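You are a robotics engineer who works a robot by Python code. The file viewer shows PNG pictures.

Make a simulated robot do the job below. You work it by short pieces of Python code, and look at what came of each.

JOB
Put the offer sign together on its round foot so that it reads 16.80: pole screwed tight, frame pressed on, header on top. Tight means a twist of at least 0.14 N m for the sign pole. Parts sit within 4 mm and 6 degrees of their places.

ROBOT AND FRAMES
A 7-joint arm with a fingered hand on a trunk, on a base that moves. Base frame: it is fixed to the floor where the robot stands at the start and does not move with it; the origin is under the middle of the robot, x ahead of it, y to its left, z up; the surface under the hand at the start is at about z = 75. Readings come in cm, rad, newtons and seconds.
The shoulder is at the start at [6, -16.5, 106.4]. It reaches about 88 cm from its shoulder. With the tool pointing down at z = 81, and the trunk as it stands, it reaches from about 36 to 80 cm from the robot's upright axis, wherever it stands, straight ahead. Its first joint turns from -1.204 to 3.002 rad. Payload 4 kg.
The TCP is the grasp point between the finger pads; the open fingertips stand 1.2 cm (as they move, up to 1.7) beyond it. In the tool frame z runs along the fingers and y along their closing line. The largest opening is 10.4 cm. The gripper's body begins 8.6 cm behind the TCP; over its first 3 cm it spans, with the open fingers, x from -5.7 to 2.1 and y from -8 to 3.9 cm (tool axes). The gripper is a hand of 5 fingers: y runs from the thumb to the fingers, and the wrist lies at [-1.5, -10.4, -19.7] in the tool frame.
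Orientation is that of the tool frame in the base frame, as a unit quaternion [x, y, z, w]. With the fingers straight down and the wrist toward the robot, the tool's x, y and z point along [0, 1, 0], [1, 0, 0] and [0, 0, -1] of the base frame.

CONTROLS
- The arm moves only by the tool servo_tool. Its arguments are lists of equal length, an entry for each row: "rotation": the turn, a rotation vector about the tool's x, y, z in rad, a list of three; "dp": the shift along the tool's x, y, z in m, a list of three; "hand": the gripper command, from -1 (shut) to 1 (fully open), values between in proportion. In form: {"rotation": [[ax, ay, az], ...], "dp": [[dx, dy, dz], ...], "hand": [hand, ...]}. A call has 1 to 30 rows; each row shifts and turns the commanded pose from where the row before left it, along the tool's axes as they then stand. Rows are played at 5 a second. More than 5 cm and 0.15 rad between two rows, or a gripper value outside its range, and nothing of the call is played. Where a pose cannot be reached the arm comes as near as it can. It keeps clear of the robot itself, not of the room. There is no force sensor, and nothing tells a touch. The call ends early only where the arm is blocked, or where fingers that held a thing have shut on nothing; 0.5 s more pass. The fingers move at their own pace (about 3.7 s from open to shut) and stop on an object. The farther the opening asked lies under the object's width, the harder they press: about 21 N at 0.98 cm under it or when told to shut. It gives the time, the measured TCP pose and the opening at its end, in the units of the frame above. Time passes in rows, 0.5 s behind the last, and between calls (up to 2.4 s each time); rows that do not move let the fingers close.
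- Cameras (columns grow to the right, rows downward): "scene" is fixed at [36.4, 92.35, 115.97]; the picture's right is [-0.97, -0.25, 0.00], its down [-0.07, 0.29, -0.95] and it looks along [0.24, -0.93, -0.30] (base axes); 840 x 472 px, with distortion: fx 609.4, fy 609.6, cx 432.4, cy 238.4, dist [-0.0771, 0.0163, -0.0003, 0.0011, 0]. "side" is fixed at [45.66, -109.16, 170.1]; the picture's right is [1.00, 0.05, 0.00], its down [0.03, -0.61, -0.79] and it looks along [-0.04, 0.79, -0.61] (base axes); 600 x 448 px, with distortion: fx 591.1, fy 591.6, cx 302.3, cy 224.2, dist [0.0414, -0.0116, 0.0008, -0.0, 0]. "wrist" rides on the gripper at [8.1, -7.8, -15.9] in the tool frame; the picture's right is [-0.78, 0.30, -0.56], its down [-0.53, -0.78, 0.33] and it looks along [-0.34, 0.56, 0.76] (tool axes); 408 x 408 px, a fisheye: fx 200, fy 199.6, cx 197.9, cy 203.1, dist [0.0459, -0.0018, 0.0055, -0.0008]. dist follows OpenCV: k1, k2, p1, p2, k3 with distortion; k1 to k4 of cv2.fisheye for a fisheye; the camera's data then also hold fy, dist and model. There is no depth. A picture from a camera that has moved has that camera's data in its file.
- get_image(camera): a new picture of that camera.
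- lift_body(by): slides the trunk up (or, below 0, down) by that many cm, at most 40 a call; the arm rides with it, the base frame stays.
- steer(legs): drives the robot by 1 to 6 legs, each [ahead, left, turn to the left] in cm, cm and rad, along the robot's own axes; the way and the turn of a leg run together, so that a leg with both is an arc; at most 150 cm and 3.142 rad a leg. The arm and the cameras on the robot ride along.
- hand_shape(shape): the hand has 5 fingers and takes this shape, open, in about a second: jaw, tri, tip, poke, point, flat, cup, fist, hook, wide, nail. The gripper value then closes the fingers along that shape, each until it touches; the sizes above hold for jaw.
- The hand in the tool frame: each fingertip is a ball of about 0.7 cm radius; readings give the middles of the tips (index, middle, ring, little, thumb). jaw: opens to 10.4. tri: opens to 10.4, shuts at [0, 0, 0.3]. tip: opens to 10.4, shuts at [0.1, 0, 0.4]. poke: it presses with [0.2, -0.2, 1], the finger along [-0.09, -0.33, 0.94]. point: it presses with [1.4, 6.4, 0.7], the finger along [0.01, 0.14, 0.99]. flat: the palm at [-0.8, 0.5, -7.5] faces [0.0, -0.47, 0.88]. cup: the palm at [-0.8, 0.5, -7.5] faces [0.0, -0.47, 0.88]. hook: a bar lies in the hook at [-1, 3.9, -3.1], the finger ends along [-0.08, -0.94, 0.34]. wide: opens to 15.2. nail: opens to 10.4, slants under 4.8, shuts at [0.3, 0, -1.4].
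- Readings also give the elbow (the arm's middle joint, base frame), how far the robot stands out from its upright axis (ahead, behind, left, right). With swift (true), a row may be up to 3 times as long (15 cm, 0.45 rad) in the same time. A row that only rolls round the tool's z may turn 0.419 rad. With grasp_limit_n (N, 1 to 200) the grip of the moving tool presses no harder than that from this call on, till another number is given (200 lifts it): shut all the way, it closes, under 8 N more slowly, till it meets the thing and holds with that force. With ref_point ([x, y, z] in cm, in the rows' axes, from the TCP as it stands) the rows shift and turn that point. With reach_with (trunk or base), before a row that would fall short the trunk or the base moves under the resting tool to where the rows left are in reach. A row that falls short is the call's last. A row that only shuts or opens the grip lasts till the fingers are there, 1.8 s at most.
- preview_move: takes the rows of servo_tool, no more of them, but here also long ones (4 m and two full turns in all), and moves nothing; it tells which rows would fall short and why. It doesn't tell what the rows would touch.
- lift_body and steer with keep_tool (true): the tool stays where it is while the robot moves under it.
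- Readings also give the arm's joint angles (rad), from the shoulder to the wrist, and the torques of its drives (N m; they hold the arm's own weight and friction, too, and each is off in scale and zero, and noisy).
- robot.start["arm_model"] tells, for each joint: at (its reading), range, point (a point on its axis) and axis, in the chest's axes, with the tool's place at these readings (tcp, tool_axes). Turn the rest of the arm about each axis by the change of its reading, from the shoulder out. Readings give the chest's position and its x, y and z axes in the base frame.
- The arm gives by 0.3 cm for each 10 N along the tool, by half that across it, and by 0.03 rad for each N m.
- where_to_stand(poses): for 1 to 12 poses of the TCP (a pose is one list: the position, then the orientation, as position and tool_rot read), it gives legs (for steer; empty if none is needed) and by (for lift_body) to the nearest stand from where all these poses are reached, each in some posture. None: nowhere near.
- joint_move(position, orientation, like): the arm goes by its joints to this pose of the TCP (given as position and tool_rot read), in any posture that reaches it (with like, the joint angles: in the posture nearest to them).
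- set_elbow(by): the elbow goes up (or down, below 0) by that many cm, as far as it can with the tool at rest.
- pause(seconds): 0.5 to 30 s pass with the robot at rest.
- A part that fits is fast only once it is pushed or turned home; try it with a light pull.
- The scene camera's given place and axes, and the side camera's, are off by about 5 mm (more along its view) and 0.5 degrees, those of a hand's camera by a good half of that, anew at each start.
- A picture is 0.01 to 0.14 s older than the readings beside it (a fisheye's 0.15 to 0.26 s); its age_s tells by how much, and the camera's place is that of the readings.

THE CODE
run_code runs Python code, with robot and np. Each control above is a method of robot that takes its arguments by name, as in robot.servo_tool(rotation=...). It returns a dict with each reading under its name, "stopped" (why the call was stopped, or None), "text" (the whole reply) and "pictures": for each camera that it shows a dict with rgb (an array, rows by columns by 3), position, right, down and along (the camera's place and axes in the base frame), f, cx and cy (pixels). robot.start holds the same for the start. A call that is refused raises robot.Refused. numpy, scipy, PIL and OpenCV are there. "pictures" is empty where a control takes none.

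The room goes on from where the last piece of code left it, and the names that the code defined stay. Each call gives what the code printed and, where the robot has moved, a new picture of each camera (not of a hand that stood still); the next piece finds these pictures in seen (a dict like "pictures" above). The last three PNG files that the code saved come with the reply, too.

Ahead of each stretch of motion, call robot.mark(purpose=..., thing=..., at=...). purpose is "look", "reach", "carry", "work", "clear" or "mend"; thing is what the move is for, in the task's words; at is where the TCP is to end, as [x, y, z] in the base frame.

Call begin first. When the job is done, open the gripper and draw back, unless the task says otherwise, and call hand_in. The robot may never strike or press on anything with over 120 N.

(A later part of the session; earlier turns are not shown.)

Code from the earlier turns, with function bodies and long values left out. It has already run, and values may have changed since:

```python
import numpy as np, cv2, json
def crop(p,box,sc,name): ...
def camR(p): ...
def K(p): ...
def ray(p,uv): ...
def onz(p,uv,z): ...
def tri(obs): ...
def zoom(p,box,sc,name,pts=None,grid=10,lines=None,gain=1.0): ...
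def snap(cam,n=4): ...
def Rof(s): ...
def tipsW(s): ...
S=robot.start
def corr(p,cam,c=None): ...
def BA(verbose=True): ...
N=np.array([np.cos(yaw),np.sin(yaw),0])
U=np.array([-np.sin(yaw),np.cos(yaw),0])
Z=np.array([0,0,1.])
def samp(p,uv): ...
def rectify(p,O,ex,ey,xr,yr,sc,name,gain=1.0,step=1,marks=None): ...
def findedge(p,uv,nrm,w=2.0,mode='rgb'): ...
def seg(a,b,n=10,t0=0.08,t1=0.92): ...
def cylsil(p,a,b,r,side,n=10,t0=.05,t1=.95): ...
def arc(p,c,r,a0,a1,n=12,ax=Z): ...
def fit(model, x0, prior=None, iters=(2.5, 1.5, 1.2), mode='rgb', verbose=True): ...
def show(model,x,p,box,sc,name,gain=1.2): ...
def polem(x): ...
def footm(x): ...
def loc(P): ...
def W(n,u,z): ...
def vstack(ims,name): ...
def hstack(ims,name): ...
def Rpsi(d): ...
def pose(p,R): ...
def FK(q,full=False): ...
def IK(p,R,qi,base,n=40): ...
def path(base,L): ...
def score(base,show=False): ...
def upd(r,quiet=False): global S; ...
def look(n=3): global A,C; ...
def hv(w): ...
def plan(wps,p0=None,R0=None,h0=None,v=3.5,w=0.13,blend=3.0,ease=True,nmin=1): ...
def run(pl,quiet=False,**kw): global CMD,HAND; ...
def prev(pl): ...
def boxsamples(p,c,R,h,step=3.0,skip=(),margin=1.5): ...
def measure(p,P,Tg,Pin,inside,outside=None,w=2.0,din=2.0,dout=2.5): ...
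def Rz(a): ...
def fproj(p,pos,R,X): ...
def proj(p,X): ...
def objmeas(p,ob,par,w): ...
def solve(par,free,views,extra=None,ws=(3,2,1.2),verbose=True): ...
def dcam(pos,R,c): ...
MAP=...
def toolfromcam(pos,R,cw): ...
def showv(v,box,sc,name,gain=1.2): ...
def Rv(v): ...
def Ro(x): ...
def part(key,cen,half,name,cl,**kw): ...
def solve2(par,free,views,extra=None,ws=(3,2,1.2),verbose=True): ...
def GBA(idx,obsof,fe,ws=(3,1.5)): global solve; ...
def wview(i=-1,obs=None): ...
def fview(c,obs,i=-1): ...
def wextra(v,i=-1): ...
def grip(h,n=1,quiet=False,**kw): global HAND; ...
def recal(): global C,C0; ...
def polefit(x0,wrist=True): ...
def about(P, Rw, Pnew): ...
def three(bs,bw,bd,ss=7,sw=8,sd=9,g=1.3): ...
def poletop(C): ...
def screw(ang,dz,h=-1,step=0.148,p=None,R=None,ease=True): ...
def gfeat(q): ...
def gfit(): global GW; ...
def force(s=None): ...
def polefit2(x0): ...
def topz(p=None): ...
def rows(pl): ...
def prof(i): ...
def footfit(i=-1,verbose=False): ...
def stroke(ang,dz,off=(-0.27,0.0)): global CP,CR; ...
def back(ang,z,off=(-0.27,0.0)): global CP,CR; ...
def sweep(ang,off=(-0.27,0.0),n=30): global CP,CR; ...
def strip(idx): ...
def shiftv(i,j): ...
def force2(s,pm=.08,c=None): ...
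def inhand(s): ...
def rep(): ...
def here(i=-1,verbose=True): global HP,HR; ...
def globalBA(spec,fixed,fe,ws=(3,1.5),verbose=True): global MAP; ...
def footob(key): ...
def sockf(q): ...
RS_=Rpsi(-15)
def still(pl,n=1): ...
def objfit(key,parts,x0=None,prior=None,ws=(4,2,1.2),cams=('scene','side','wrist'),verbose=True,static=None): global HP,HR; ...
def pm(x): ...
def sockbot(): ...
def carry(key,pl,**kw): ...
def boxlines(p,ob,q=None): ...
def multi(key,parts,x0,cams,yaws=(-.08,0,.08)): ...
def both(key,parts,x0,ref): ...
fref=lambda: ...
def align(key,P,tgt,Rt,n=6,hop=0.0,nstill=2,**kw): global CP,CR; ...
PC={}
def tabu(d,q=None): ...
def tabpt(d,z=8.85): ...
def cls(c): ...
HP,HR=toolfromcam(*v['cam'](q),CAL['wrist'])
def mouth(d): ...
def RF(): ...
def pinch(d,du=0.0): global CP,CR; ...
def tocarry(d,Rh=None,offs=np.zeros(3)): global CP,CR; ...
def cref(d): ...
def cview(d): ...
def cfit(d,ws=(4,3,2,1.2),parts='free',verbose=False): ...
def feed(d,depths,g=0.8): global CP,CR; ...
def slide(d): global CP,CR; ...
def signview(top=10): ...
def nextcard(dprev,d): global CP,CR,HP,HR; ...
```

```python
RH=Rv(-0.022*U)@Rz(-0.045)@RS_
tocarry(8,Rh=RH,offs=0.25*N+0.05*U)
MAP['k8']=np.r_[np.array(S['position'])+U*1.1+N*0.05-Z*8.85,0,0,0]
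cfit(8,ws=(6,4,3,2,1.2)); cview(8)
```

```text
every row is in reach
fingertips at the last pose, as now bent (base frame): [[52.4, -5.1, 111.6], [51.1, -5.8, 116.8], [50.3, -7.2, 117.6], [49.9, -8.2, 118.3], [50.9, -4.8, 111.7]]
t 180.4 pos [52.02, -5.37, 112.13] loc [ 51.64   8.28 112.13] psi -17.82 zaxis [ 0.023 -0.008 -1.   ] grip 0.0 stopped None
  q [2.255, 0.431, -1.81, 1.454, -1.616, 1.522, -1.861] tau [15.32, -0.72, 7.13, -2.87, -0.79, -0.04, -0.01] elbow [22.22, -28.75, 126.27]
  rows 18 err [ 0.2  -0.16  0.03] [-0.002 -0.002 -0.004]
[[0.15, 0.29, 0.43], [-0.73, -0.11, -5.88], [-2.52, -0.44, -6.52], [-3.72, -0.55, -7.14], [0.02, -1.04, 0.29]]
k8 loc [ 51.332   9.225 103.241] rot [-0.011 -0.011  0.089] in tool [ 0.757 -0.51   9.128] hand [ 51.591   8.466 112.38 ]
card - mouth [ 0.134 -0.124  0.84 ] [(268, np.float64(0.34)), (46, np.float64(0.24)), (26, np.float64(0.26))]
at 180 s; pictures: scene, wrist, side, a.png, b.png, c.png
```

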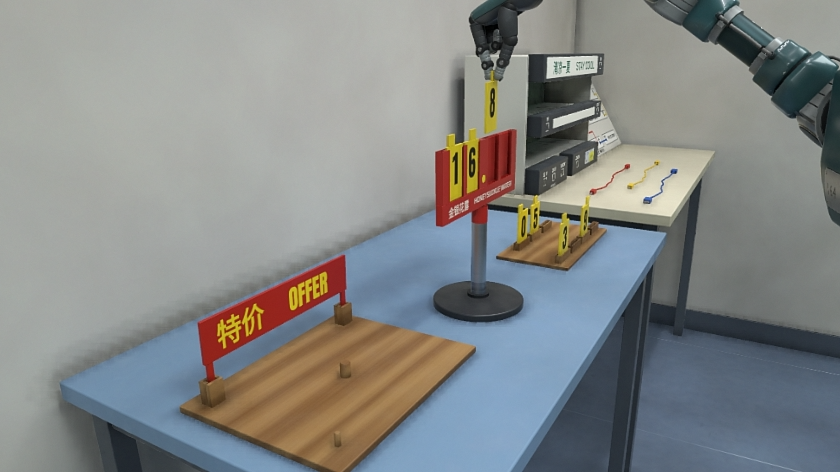

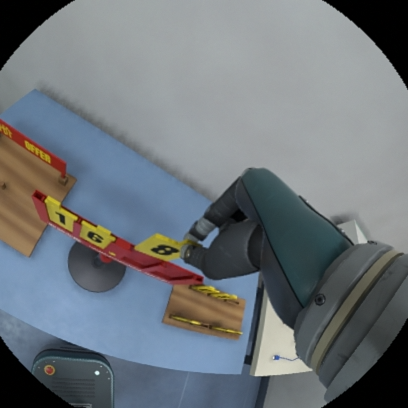

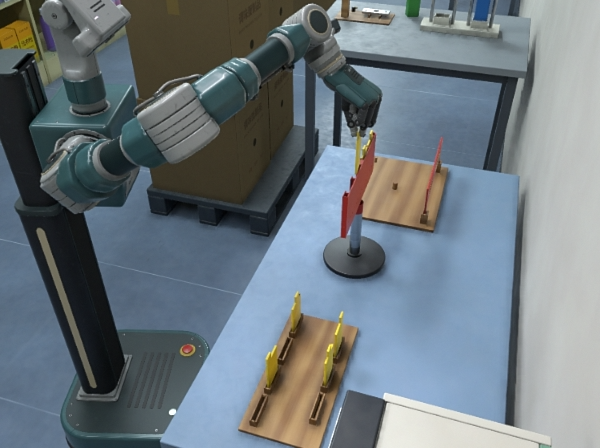

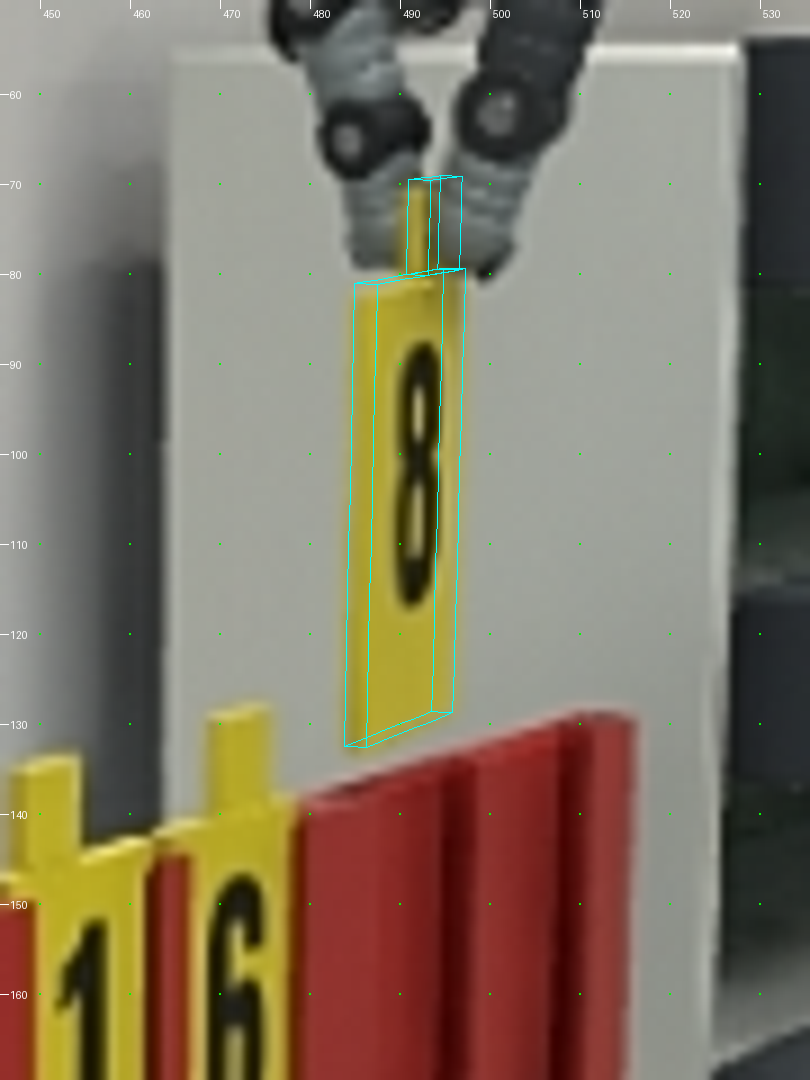

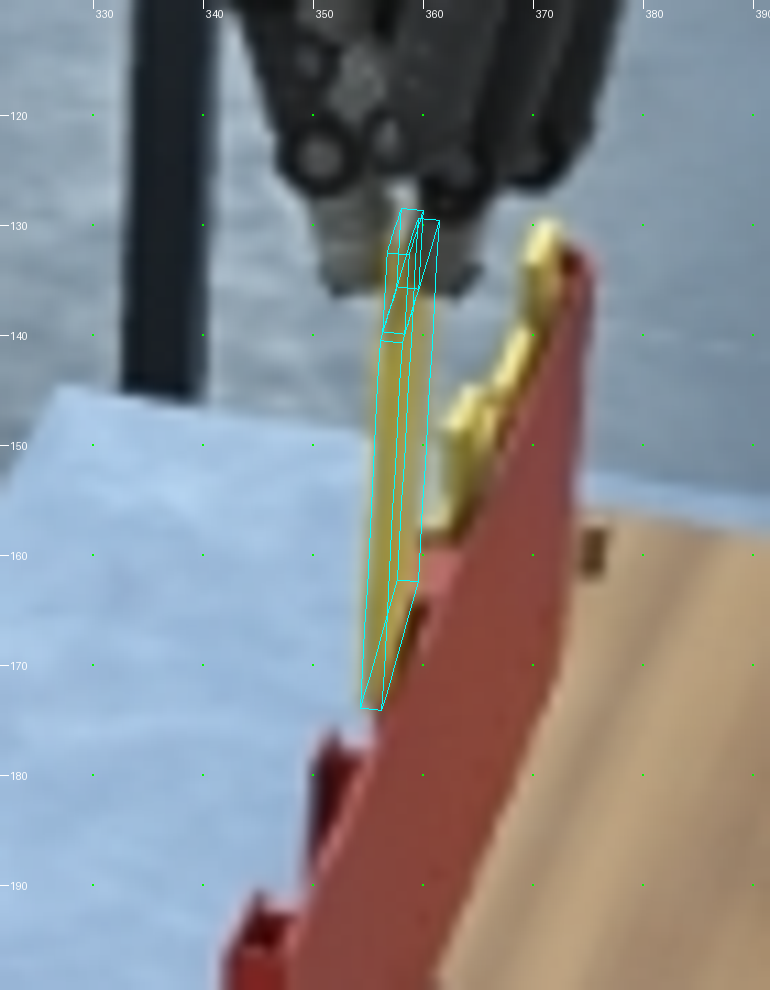

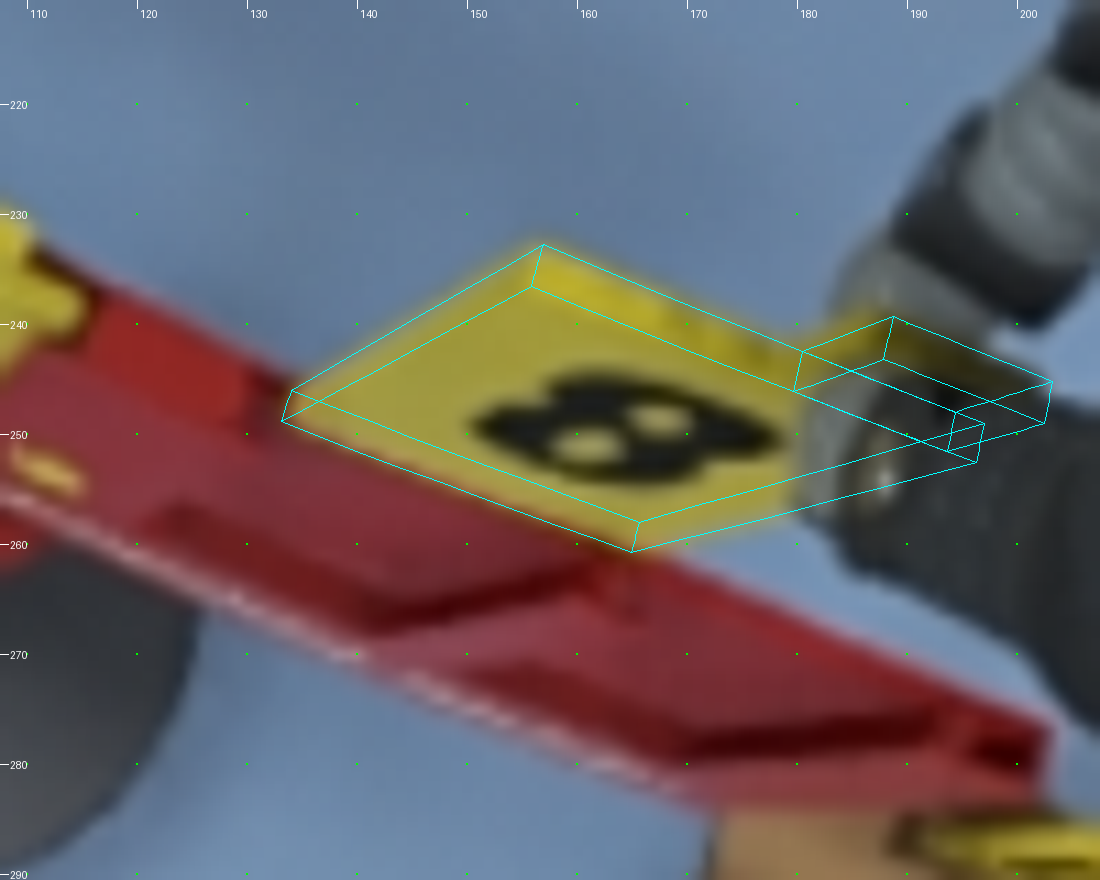

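```python
align('k8',MAP['k8'][:3].copy(),mouth(8)+Z*.38,RF(),n=3,nstill=1); cfit(8); cview(8)
```

```text
t 181.4 pos [51.79, -5.35, 111.48] loc [ 51.41   8.24 111.48] psi -22.84 zaxis [ 0.012  0.001 -1.   ] grip 0.0 stopped None
  q [2.253, 0.412, -1.822, 1.445, -1.609, 1.56, -1.778] tau [15.87, -0.81, 6.75, -3.16, -0.68, 0.11, -0.05] elbow [22.66, -27.99, 126.2]
  rows 4 err [-0.14 -0.2  -0.43] [-0.003  0.002 -0.004]
k8 loc [ 51.104   9.3   102.671] rot [-0.015 -0.004  0.009] in tool [ 0.782 -0.577  8.817] hand [ 51.488   8.417 111.489]
card - mouth [-0.093 -0.048  0.27 ] [(216, np.float64(0.63)), (49, np.float64(0.29)), (23, np.float64(0.27))]
at 181 s; pictures: scene, wrist, side, a.png, b.png, c.png
```

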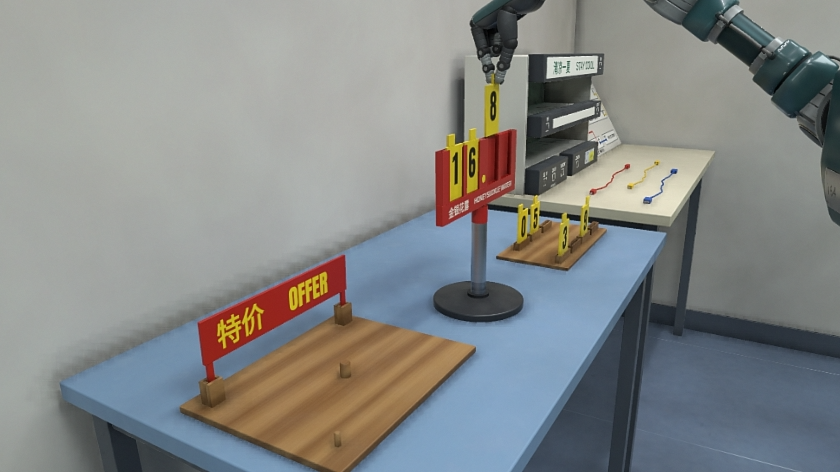

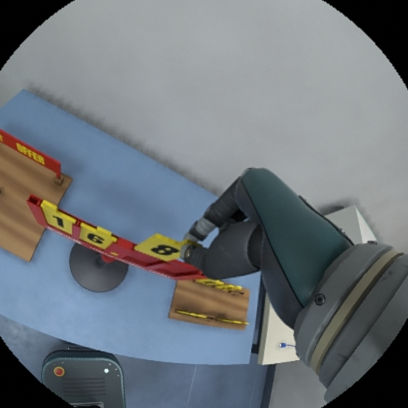

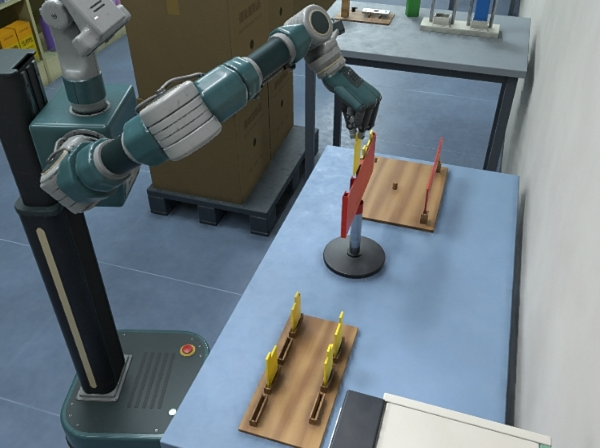

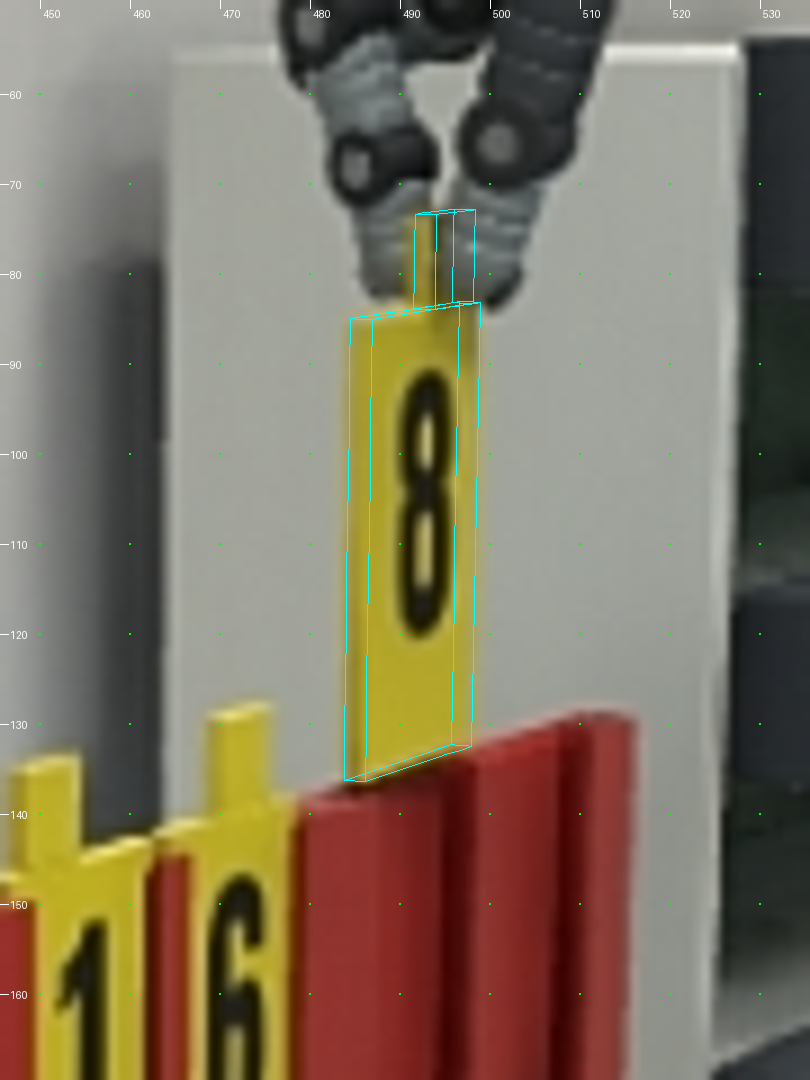

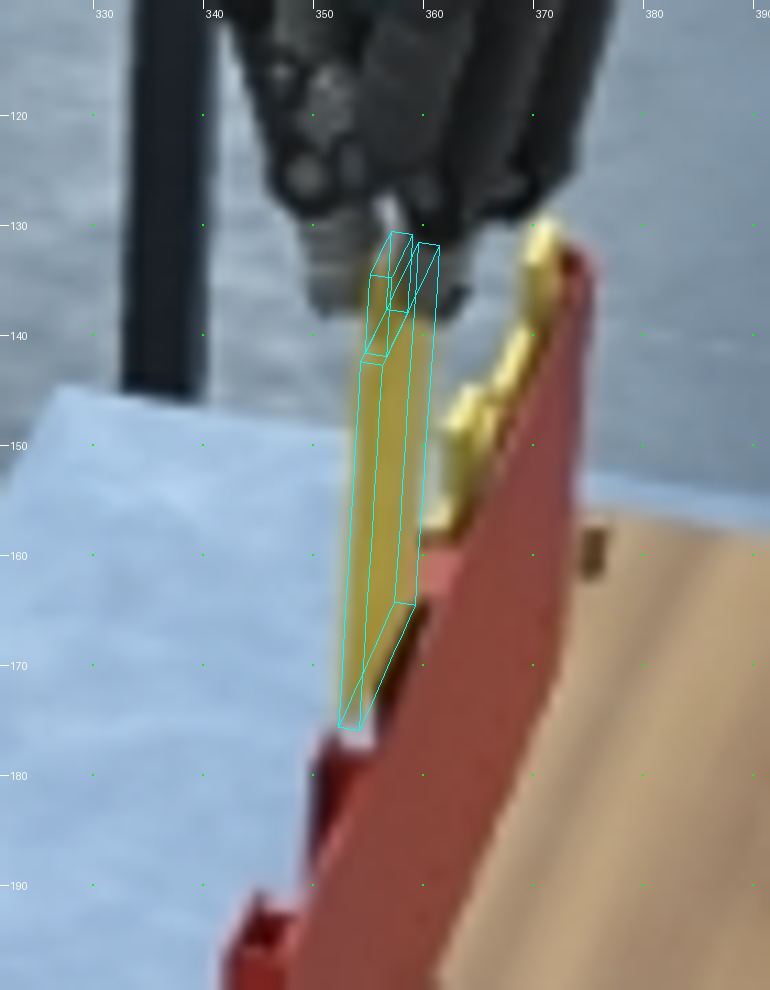

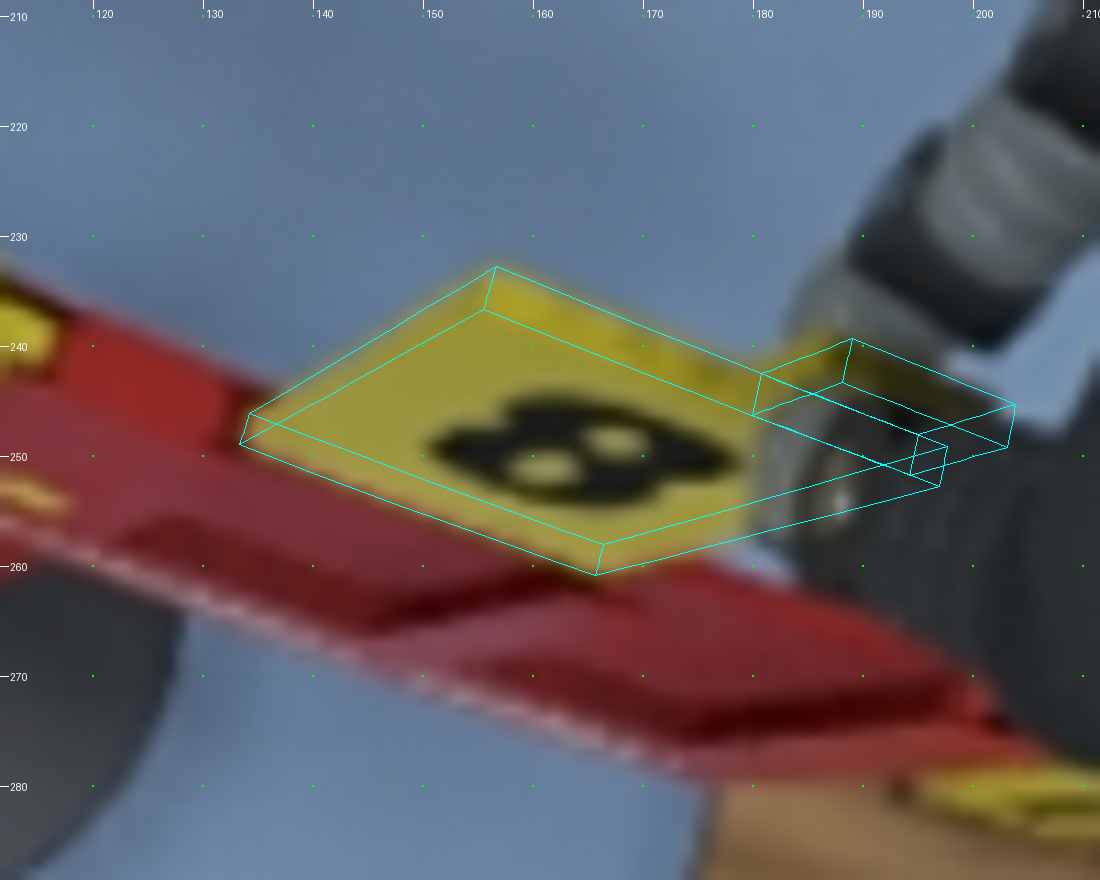

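```python
feed(8,[-.25,-.05,.25,.6,1.0]); print('pred',cref(8)()); cfit(8,parts='held'); cview(8)
```

```text
t 182.7 pos [52.1, -5.18, 110.28] loc [ 51.67   8.48 110.28] psi -22.84 zaxis [ 0.008  0.01  -1.   ] grip 0.0 stopped None
  q [2.236, 0.424, -1.827, 1.466, -1.62, 1.541, -1.759] tau [15.65, -1.08, 7.05, -3.2, -0.8, 0.06, -0.05] elbow [22.82, -28.49, 125.47]
  rows 6 err [0.06 0.11 0.07] [-0.003  0.003 -0.003]
  resid [ 0.2  -0.71  0.02 -0.33 -0.03 -0.09  0.04] F on things [1.  1.2 0.5] M [-0.15  0.15 -0.13]
[[0.28, 0.21, 0.4], [-0.73, -0.11, -5.88], [-2.52, -0.44, -6.52], [-3.72, -0.55, -7.14], [-0.04, -1.09, 0.3]]
pred [ 0.048  0.089 -0.929]
k8 loc [ 51.221   9.426 101.226] rot [-0.009  0.     0.022] in tool [ 0.797 -0.495  9.199] hand [ 51.561   8.472 110.416]
card - mouth [ 0.025  0.078 -1.175] [(238, np.float64(0.29)), (38, np.float64(0.25)), (15, np.float64(0.26))]
at 183 s; pictures: scene, wrist, side, a.png, b.png, c.png
```

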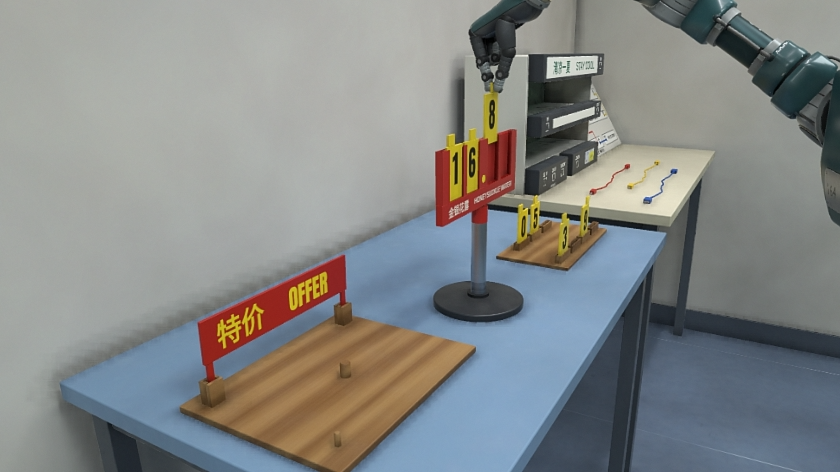

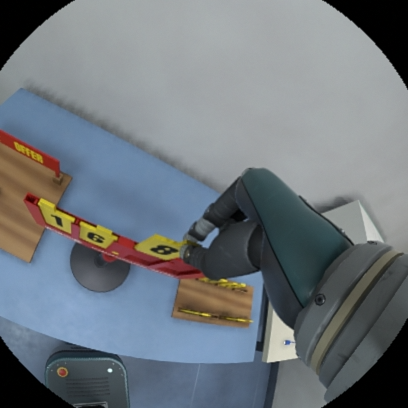

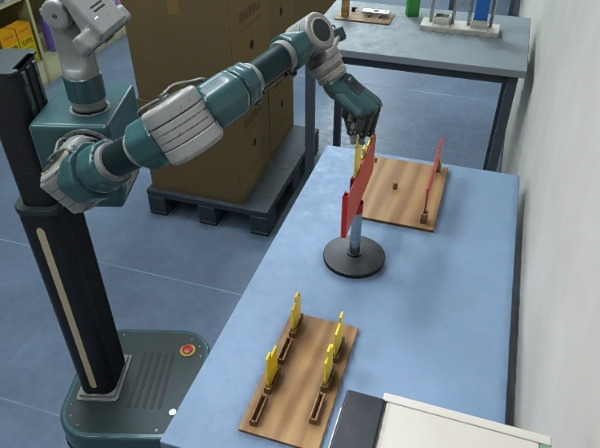

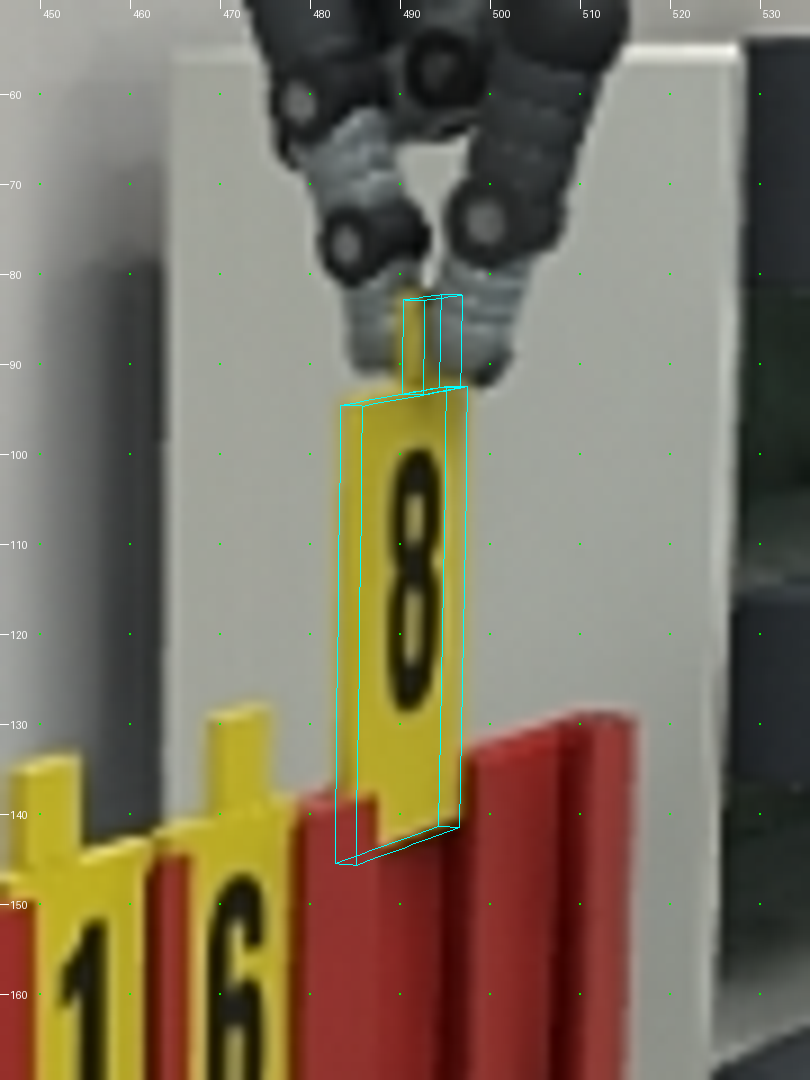

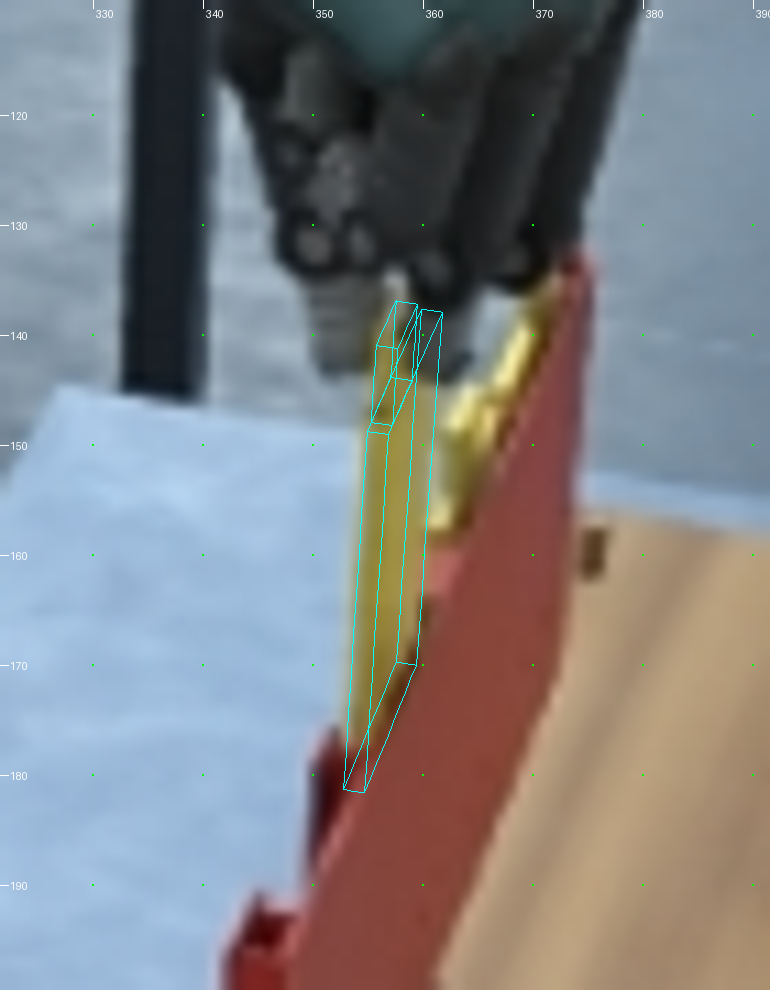

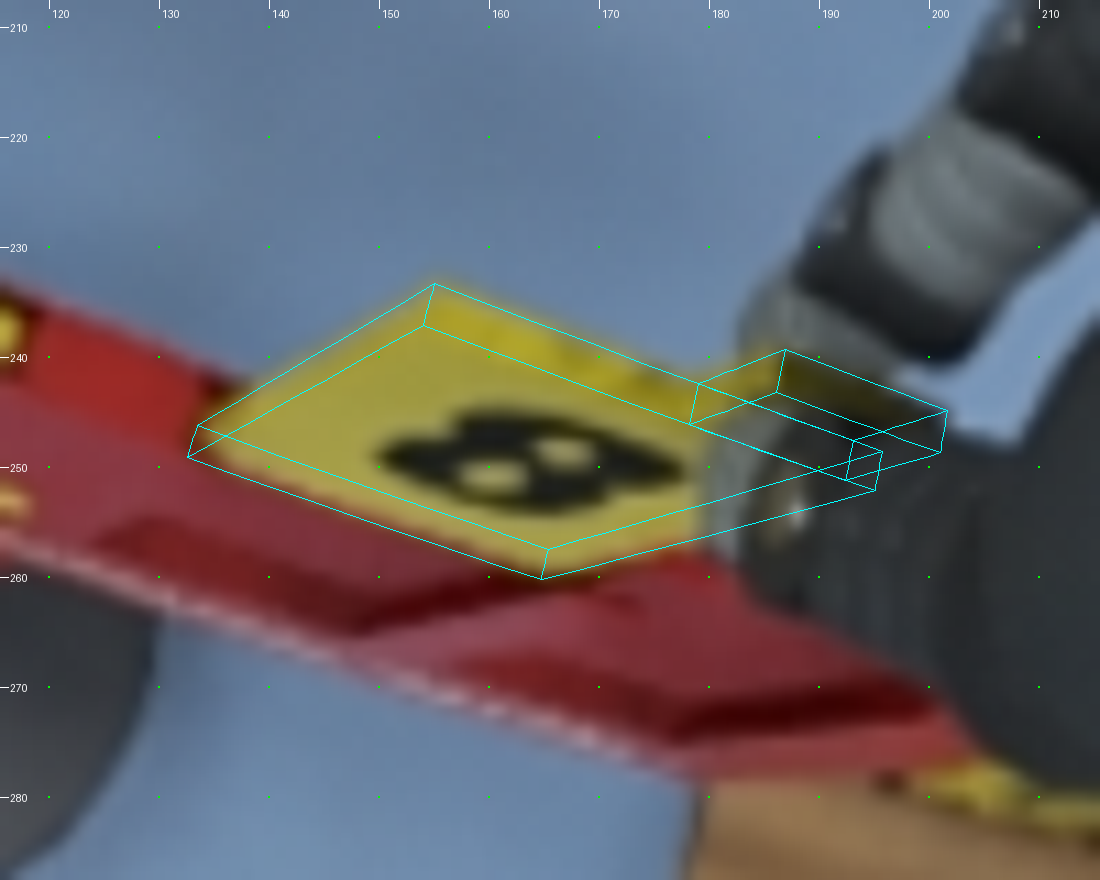

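```python
MAP['k8'][2]=MAP['fr'][2]-1.03
slide(8)
```

```text
t 184.7 pos [52.08, -5.33, 103.9] loc [ 51.68   8.33 103.9 ] psi -22.84 zaxis [ 0.008  0.01  -1.   ] grip 0.0 stopped None
  q [2.169, 0.454, -1.887, 1.585, -1.689, 1.463, -1.644] tau [15.76, -1.81, 7.83, -2.78, -0.61, -0.11, -0.01] elbow [23.92, -29.46, 123.28]
  rows 9 err [ 0.08 -0.17 -0.13] [ 0.001 -0.001 -0.   ]
  resid [ 0.01 -1.34  0.43 -0.1   0.17 -0.34  0.07] F on things [0.9 2.6 0.2] M [-0.16  0.18 -0.14]
[[0.17, 0.34, 0.37], [-0.73, -0.11, -5.88], [-2.52, -0.44, -6.52], [-3.72, -0.55, -7.14], [-0.04, -1.09, 0.3]]
k8 loc [51.426  9.124 94.893] rot [-0.009 -0.001 -0.026] in tool [ 0.553 -0.322  9.051] hand [ 51.621   8.423 103.937]
card - mouth [ 0.232 -0.222 -7.508] [(210, np.float64(0.34)), (22, np.float64(0.19)), (4, np.float64(0.33))]
at 185 s; pictures: scene, wrist, side, a.png, b.png
```

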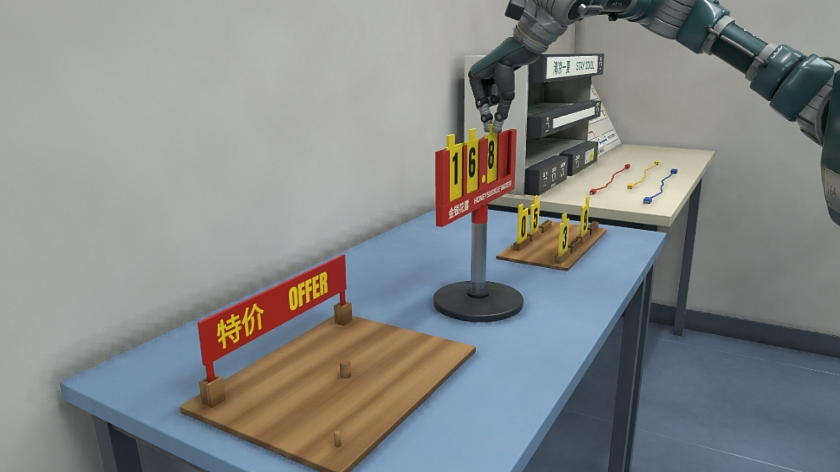

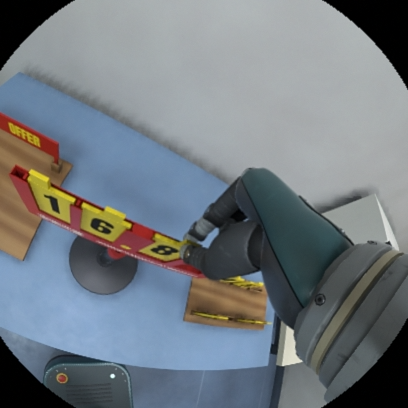

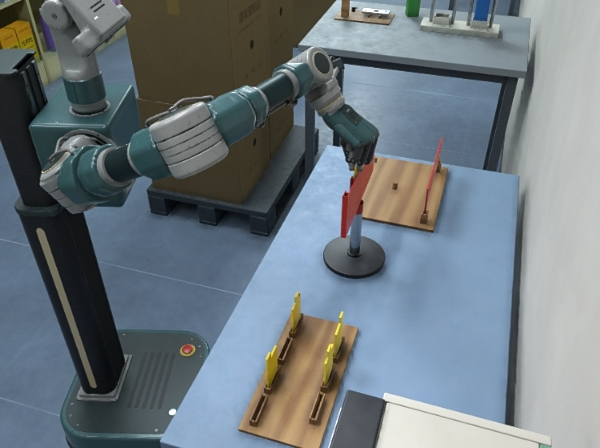

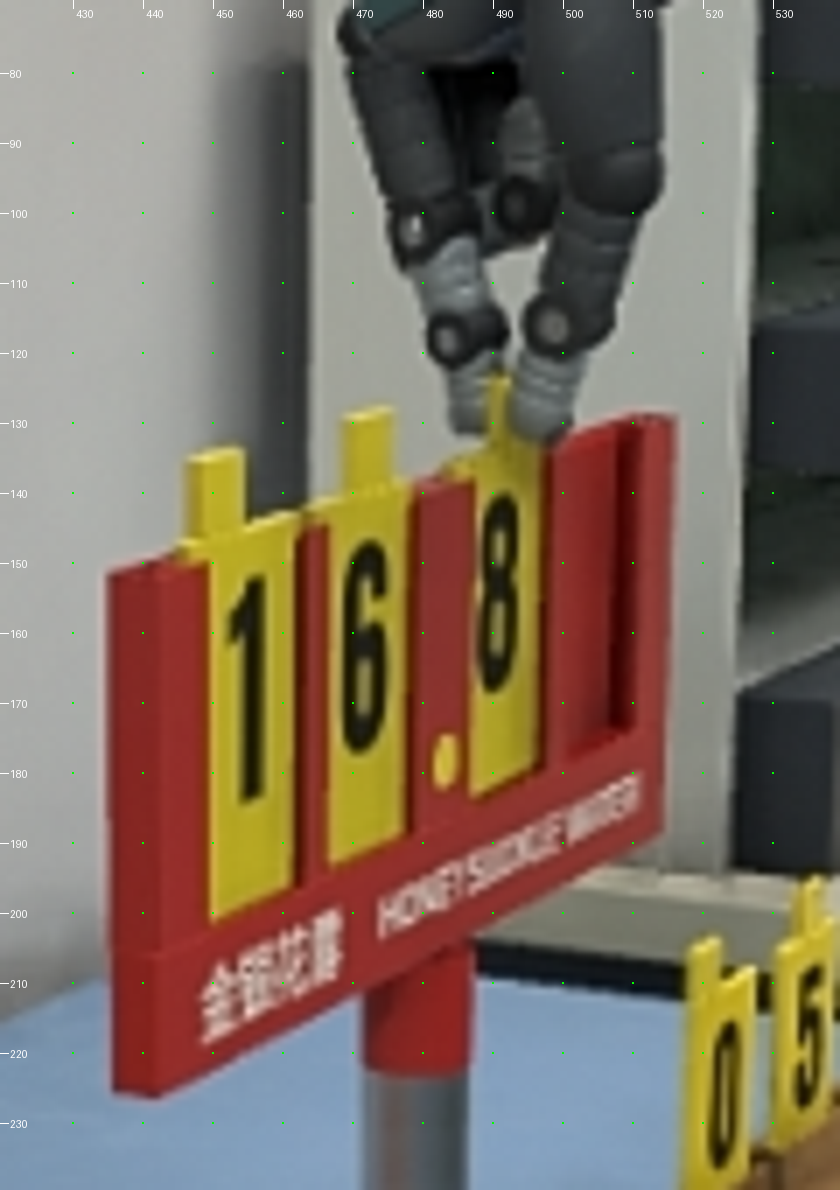

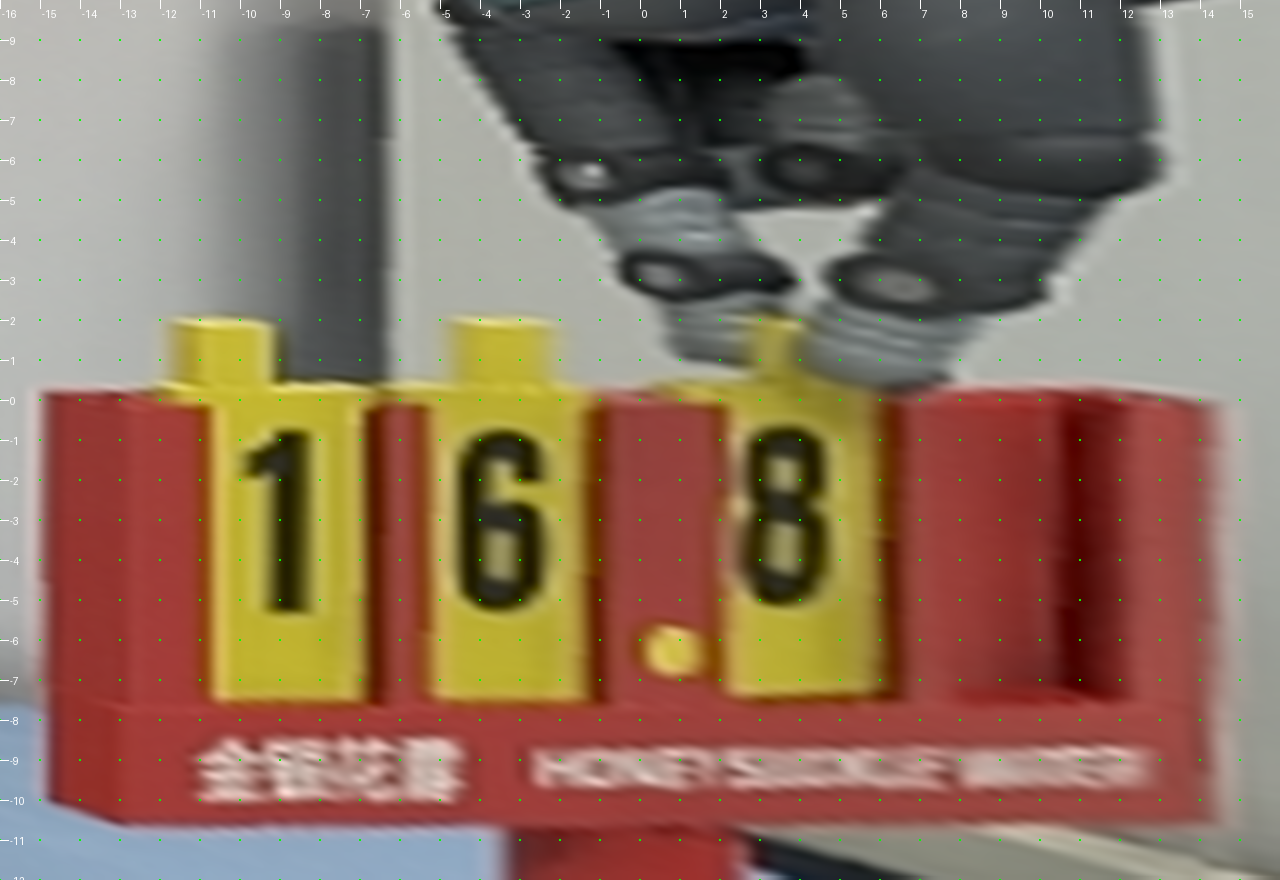

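```python
nextcard(8,0)
```

```text
every row is in reach
fingertips at the last pose, as now bent (base frame): [[51.2, -29.3, 84.4], [48.7, -29.5, 89.6], [47.9, -31.1, 90.4], [47.6, -32.1, 91.0], [47.3, -28.3, 84.5]]
t 189.8 pos [49.43, -28.73, 84.78] loc [ 55.18 -14.96  84.78] psi -15.37 zaxis [ 0.005  0.006 -1.   ] grip 2.62 stopped None
  q [1.932, 1.115, -2.075, 1.864, -2.089, 1.04, -1.932] tau [11.87, -3.22, 8.54, 0.04, -0.69, -0.07, -0.02] elbow [13.53, -46.15, 111.45]
  rows 16 err [ 0.11  0.24 -0.22] [ 0.006 -0.005 -0.006]
k0 loc [ 55.121 -16.859  76.   ] rot [ 0.    -0.008  0.005] in tool [-1.891 -0.043  8.844] hand [ 55.146 -15.025  84.857]
tab - hand [-0.107 -0.334  0.123]
at 190 s; pictures: scene, wrist, side, c.png, a.png, b.png
```

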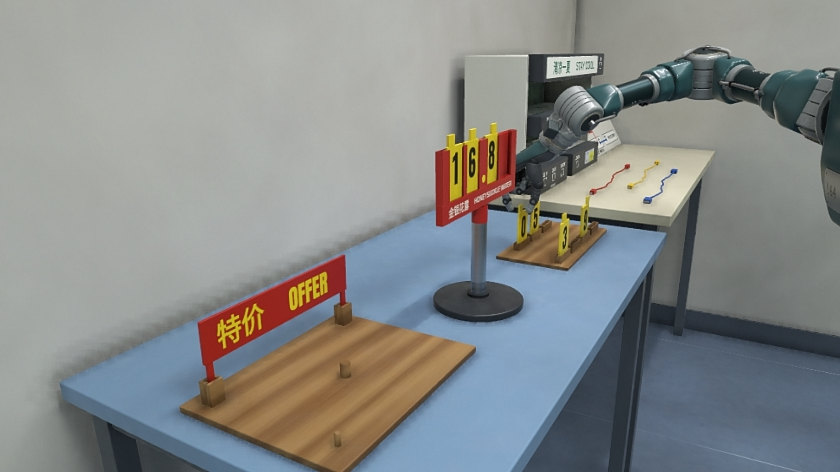

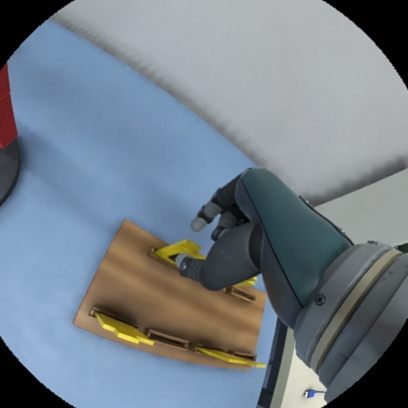

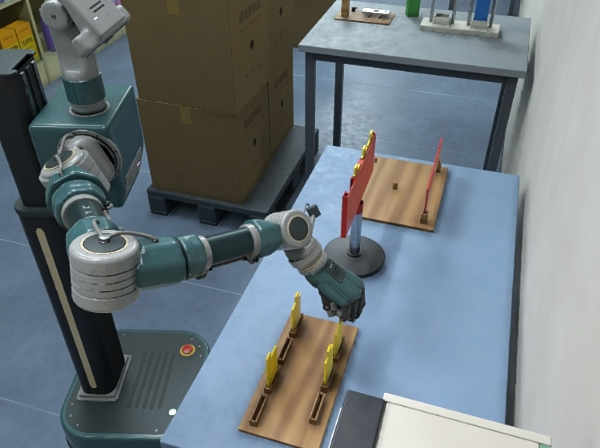

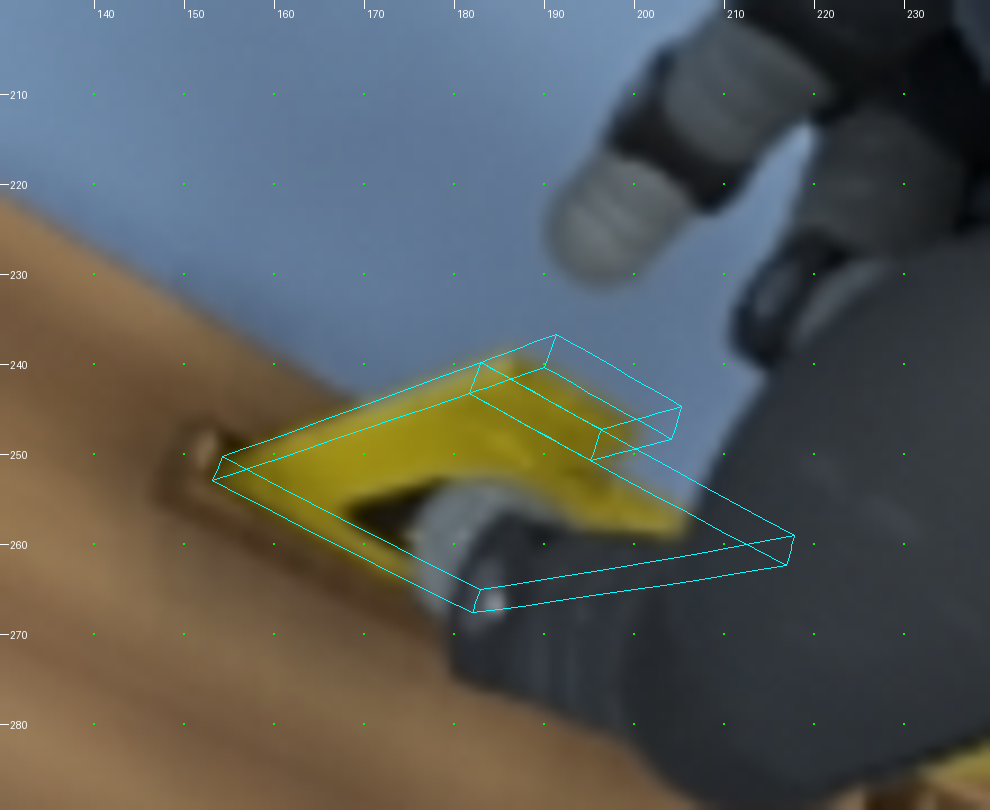

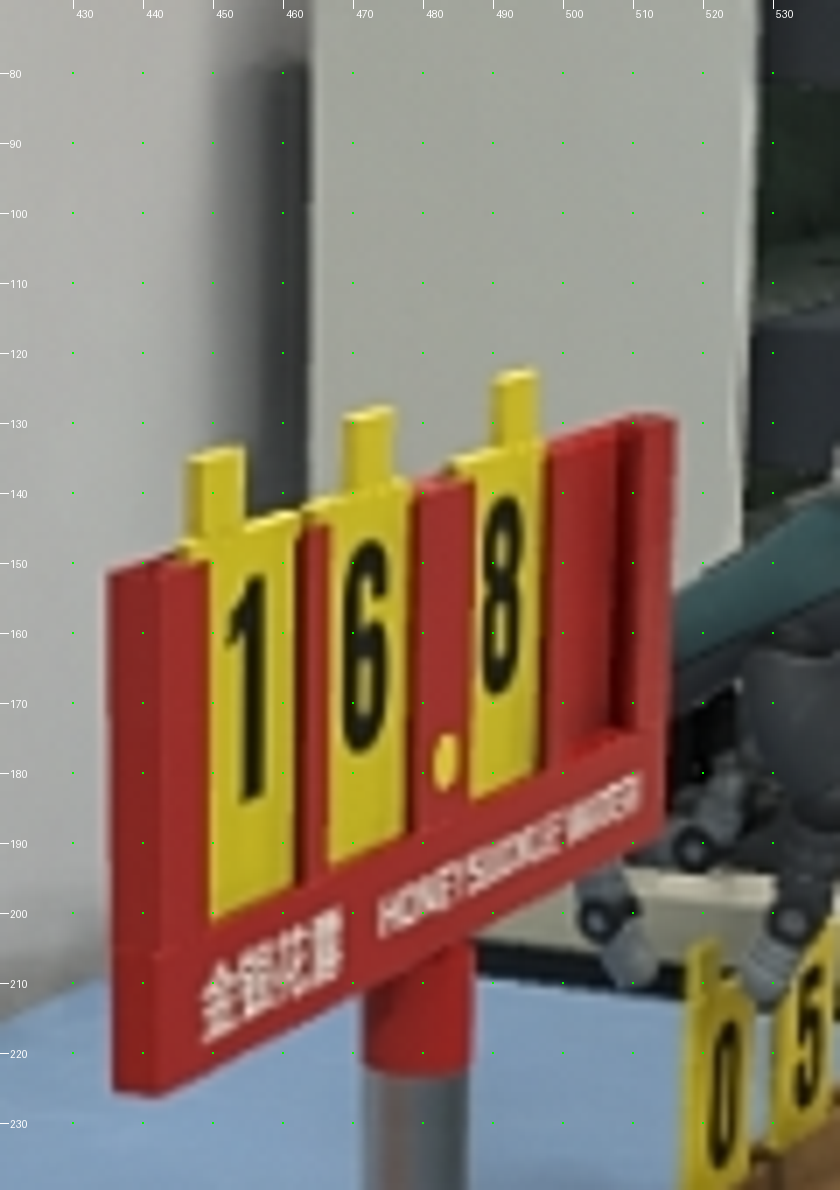

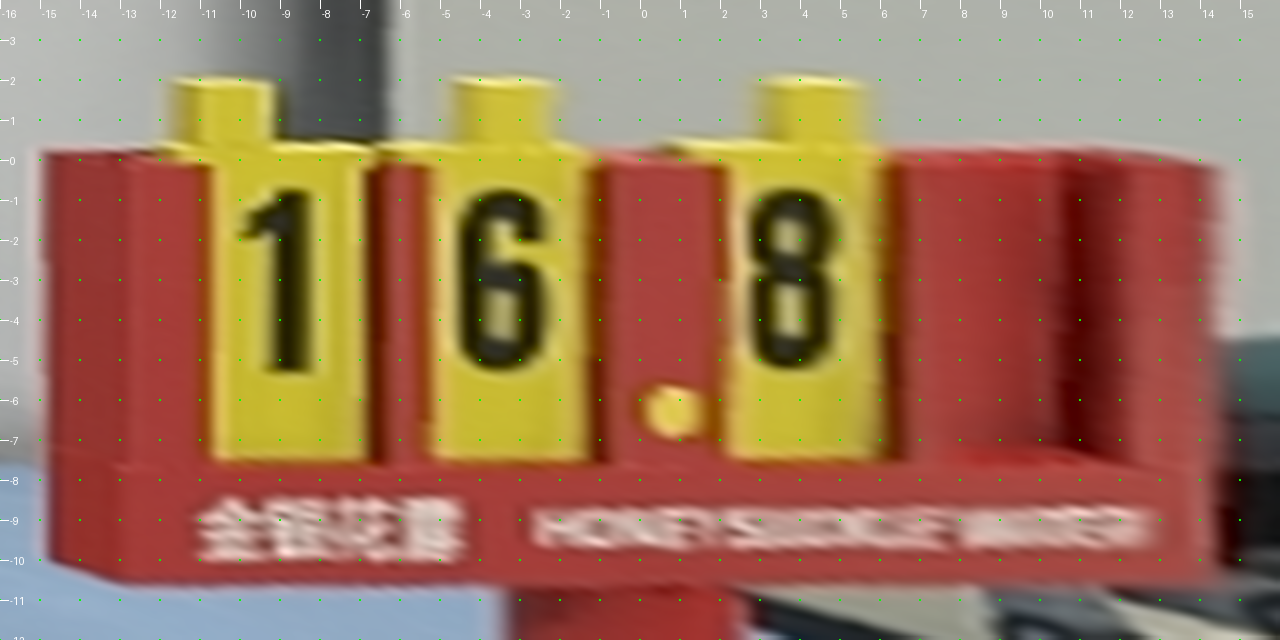

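```python
print(A['wrist'].get('age_s'))
look(); v=here()
MAP['k0']=np.r_[W(55.14,-16.71,76.0),0,0,0]
L=lambda c:sum([boxlines(C[c],o) for o in PC[0]['free']],[])
zoom(C['wrist'],(130,200,240,290),9,'a.png',lines=L('wrist'))
u,v_=proj(C['scene'],tabpt(0,6))[0].round().astype(int); zoom(C['scene'],(u-30,v_-40,u+30,v_+35),13,'b.png',lines=L('scene'))
u,v_=proj(C['side'],tabpt(0,6))[0].round().astype(int); zoom(C['side'],(u-30,v_-40,u+30,v_+35),13,'c.png',lines=L('side'))
```

```text
0.226
here [ 49.363 -28.796  84.83 ] loc [ 55.134 -15.039  84.83 ] d [-0.067 -0.066  0.05 ] psi -15.36 z [ 0.005  0.006 -1.   ] n 81 rms 0.20 [0.04  0.038 0.047]
at 190 s; pictures: a.png, b.png, c.png
```

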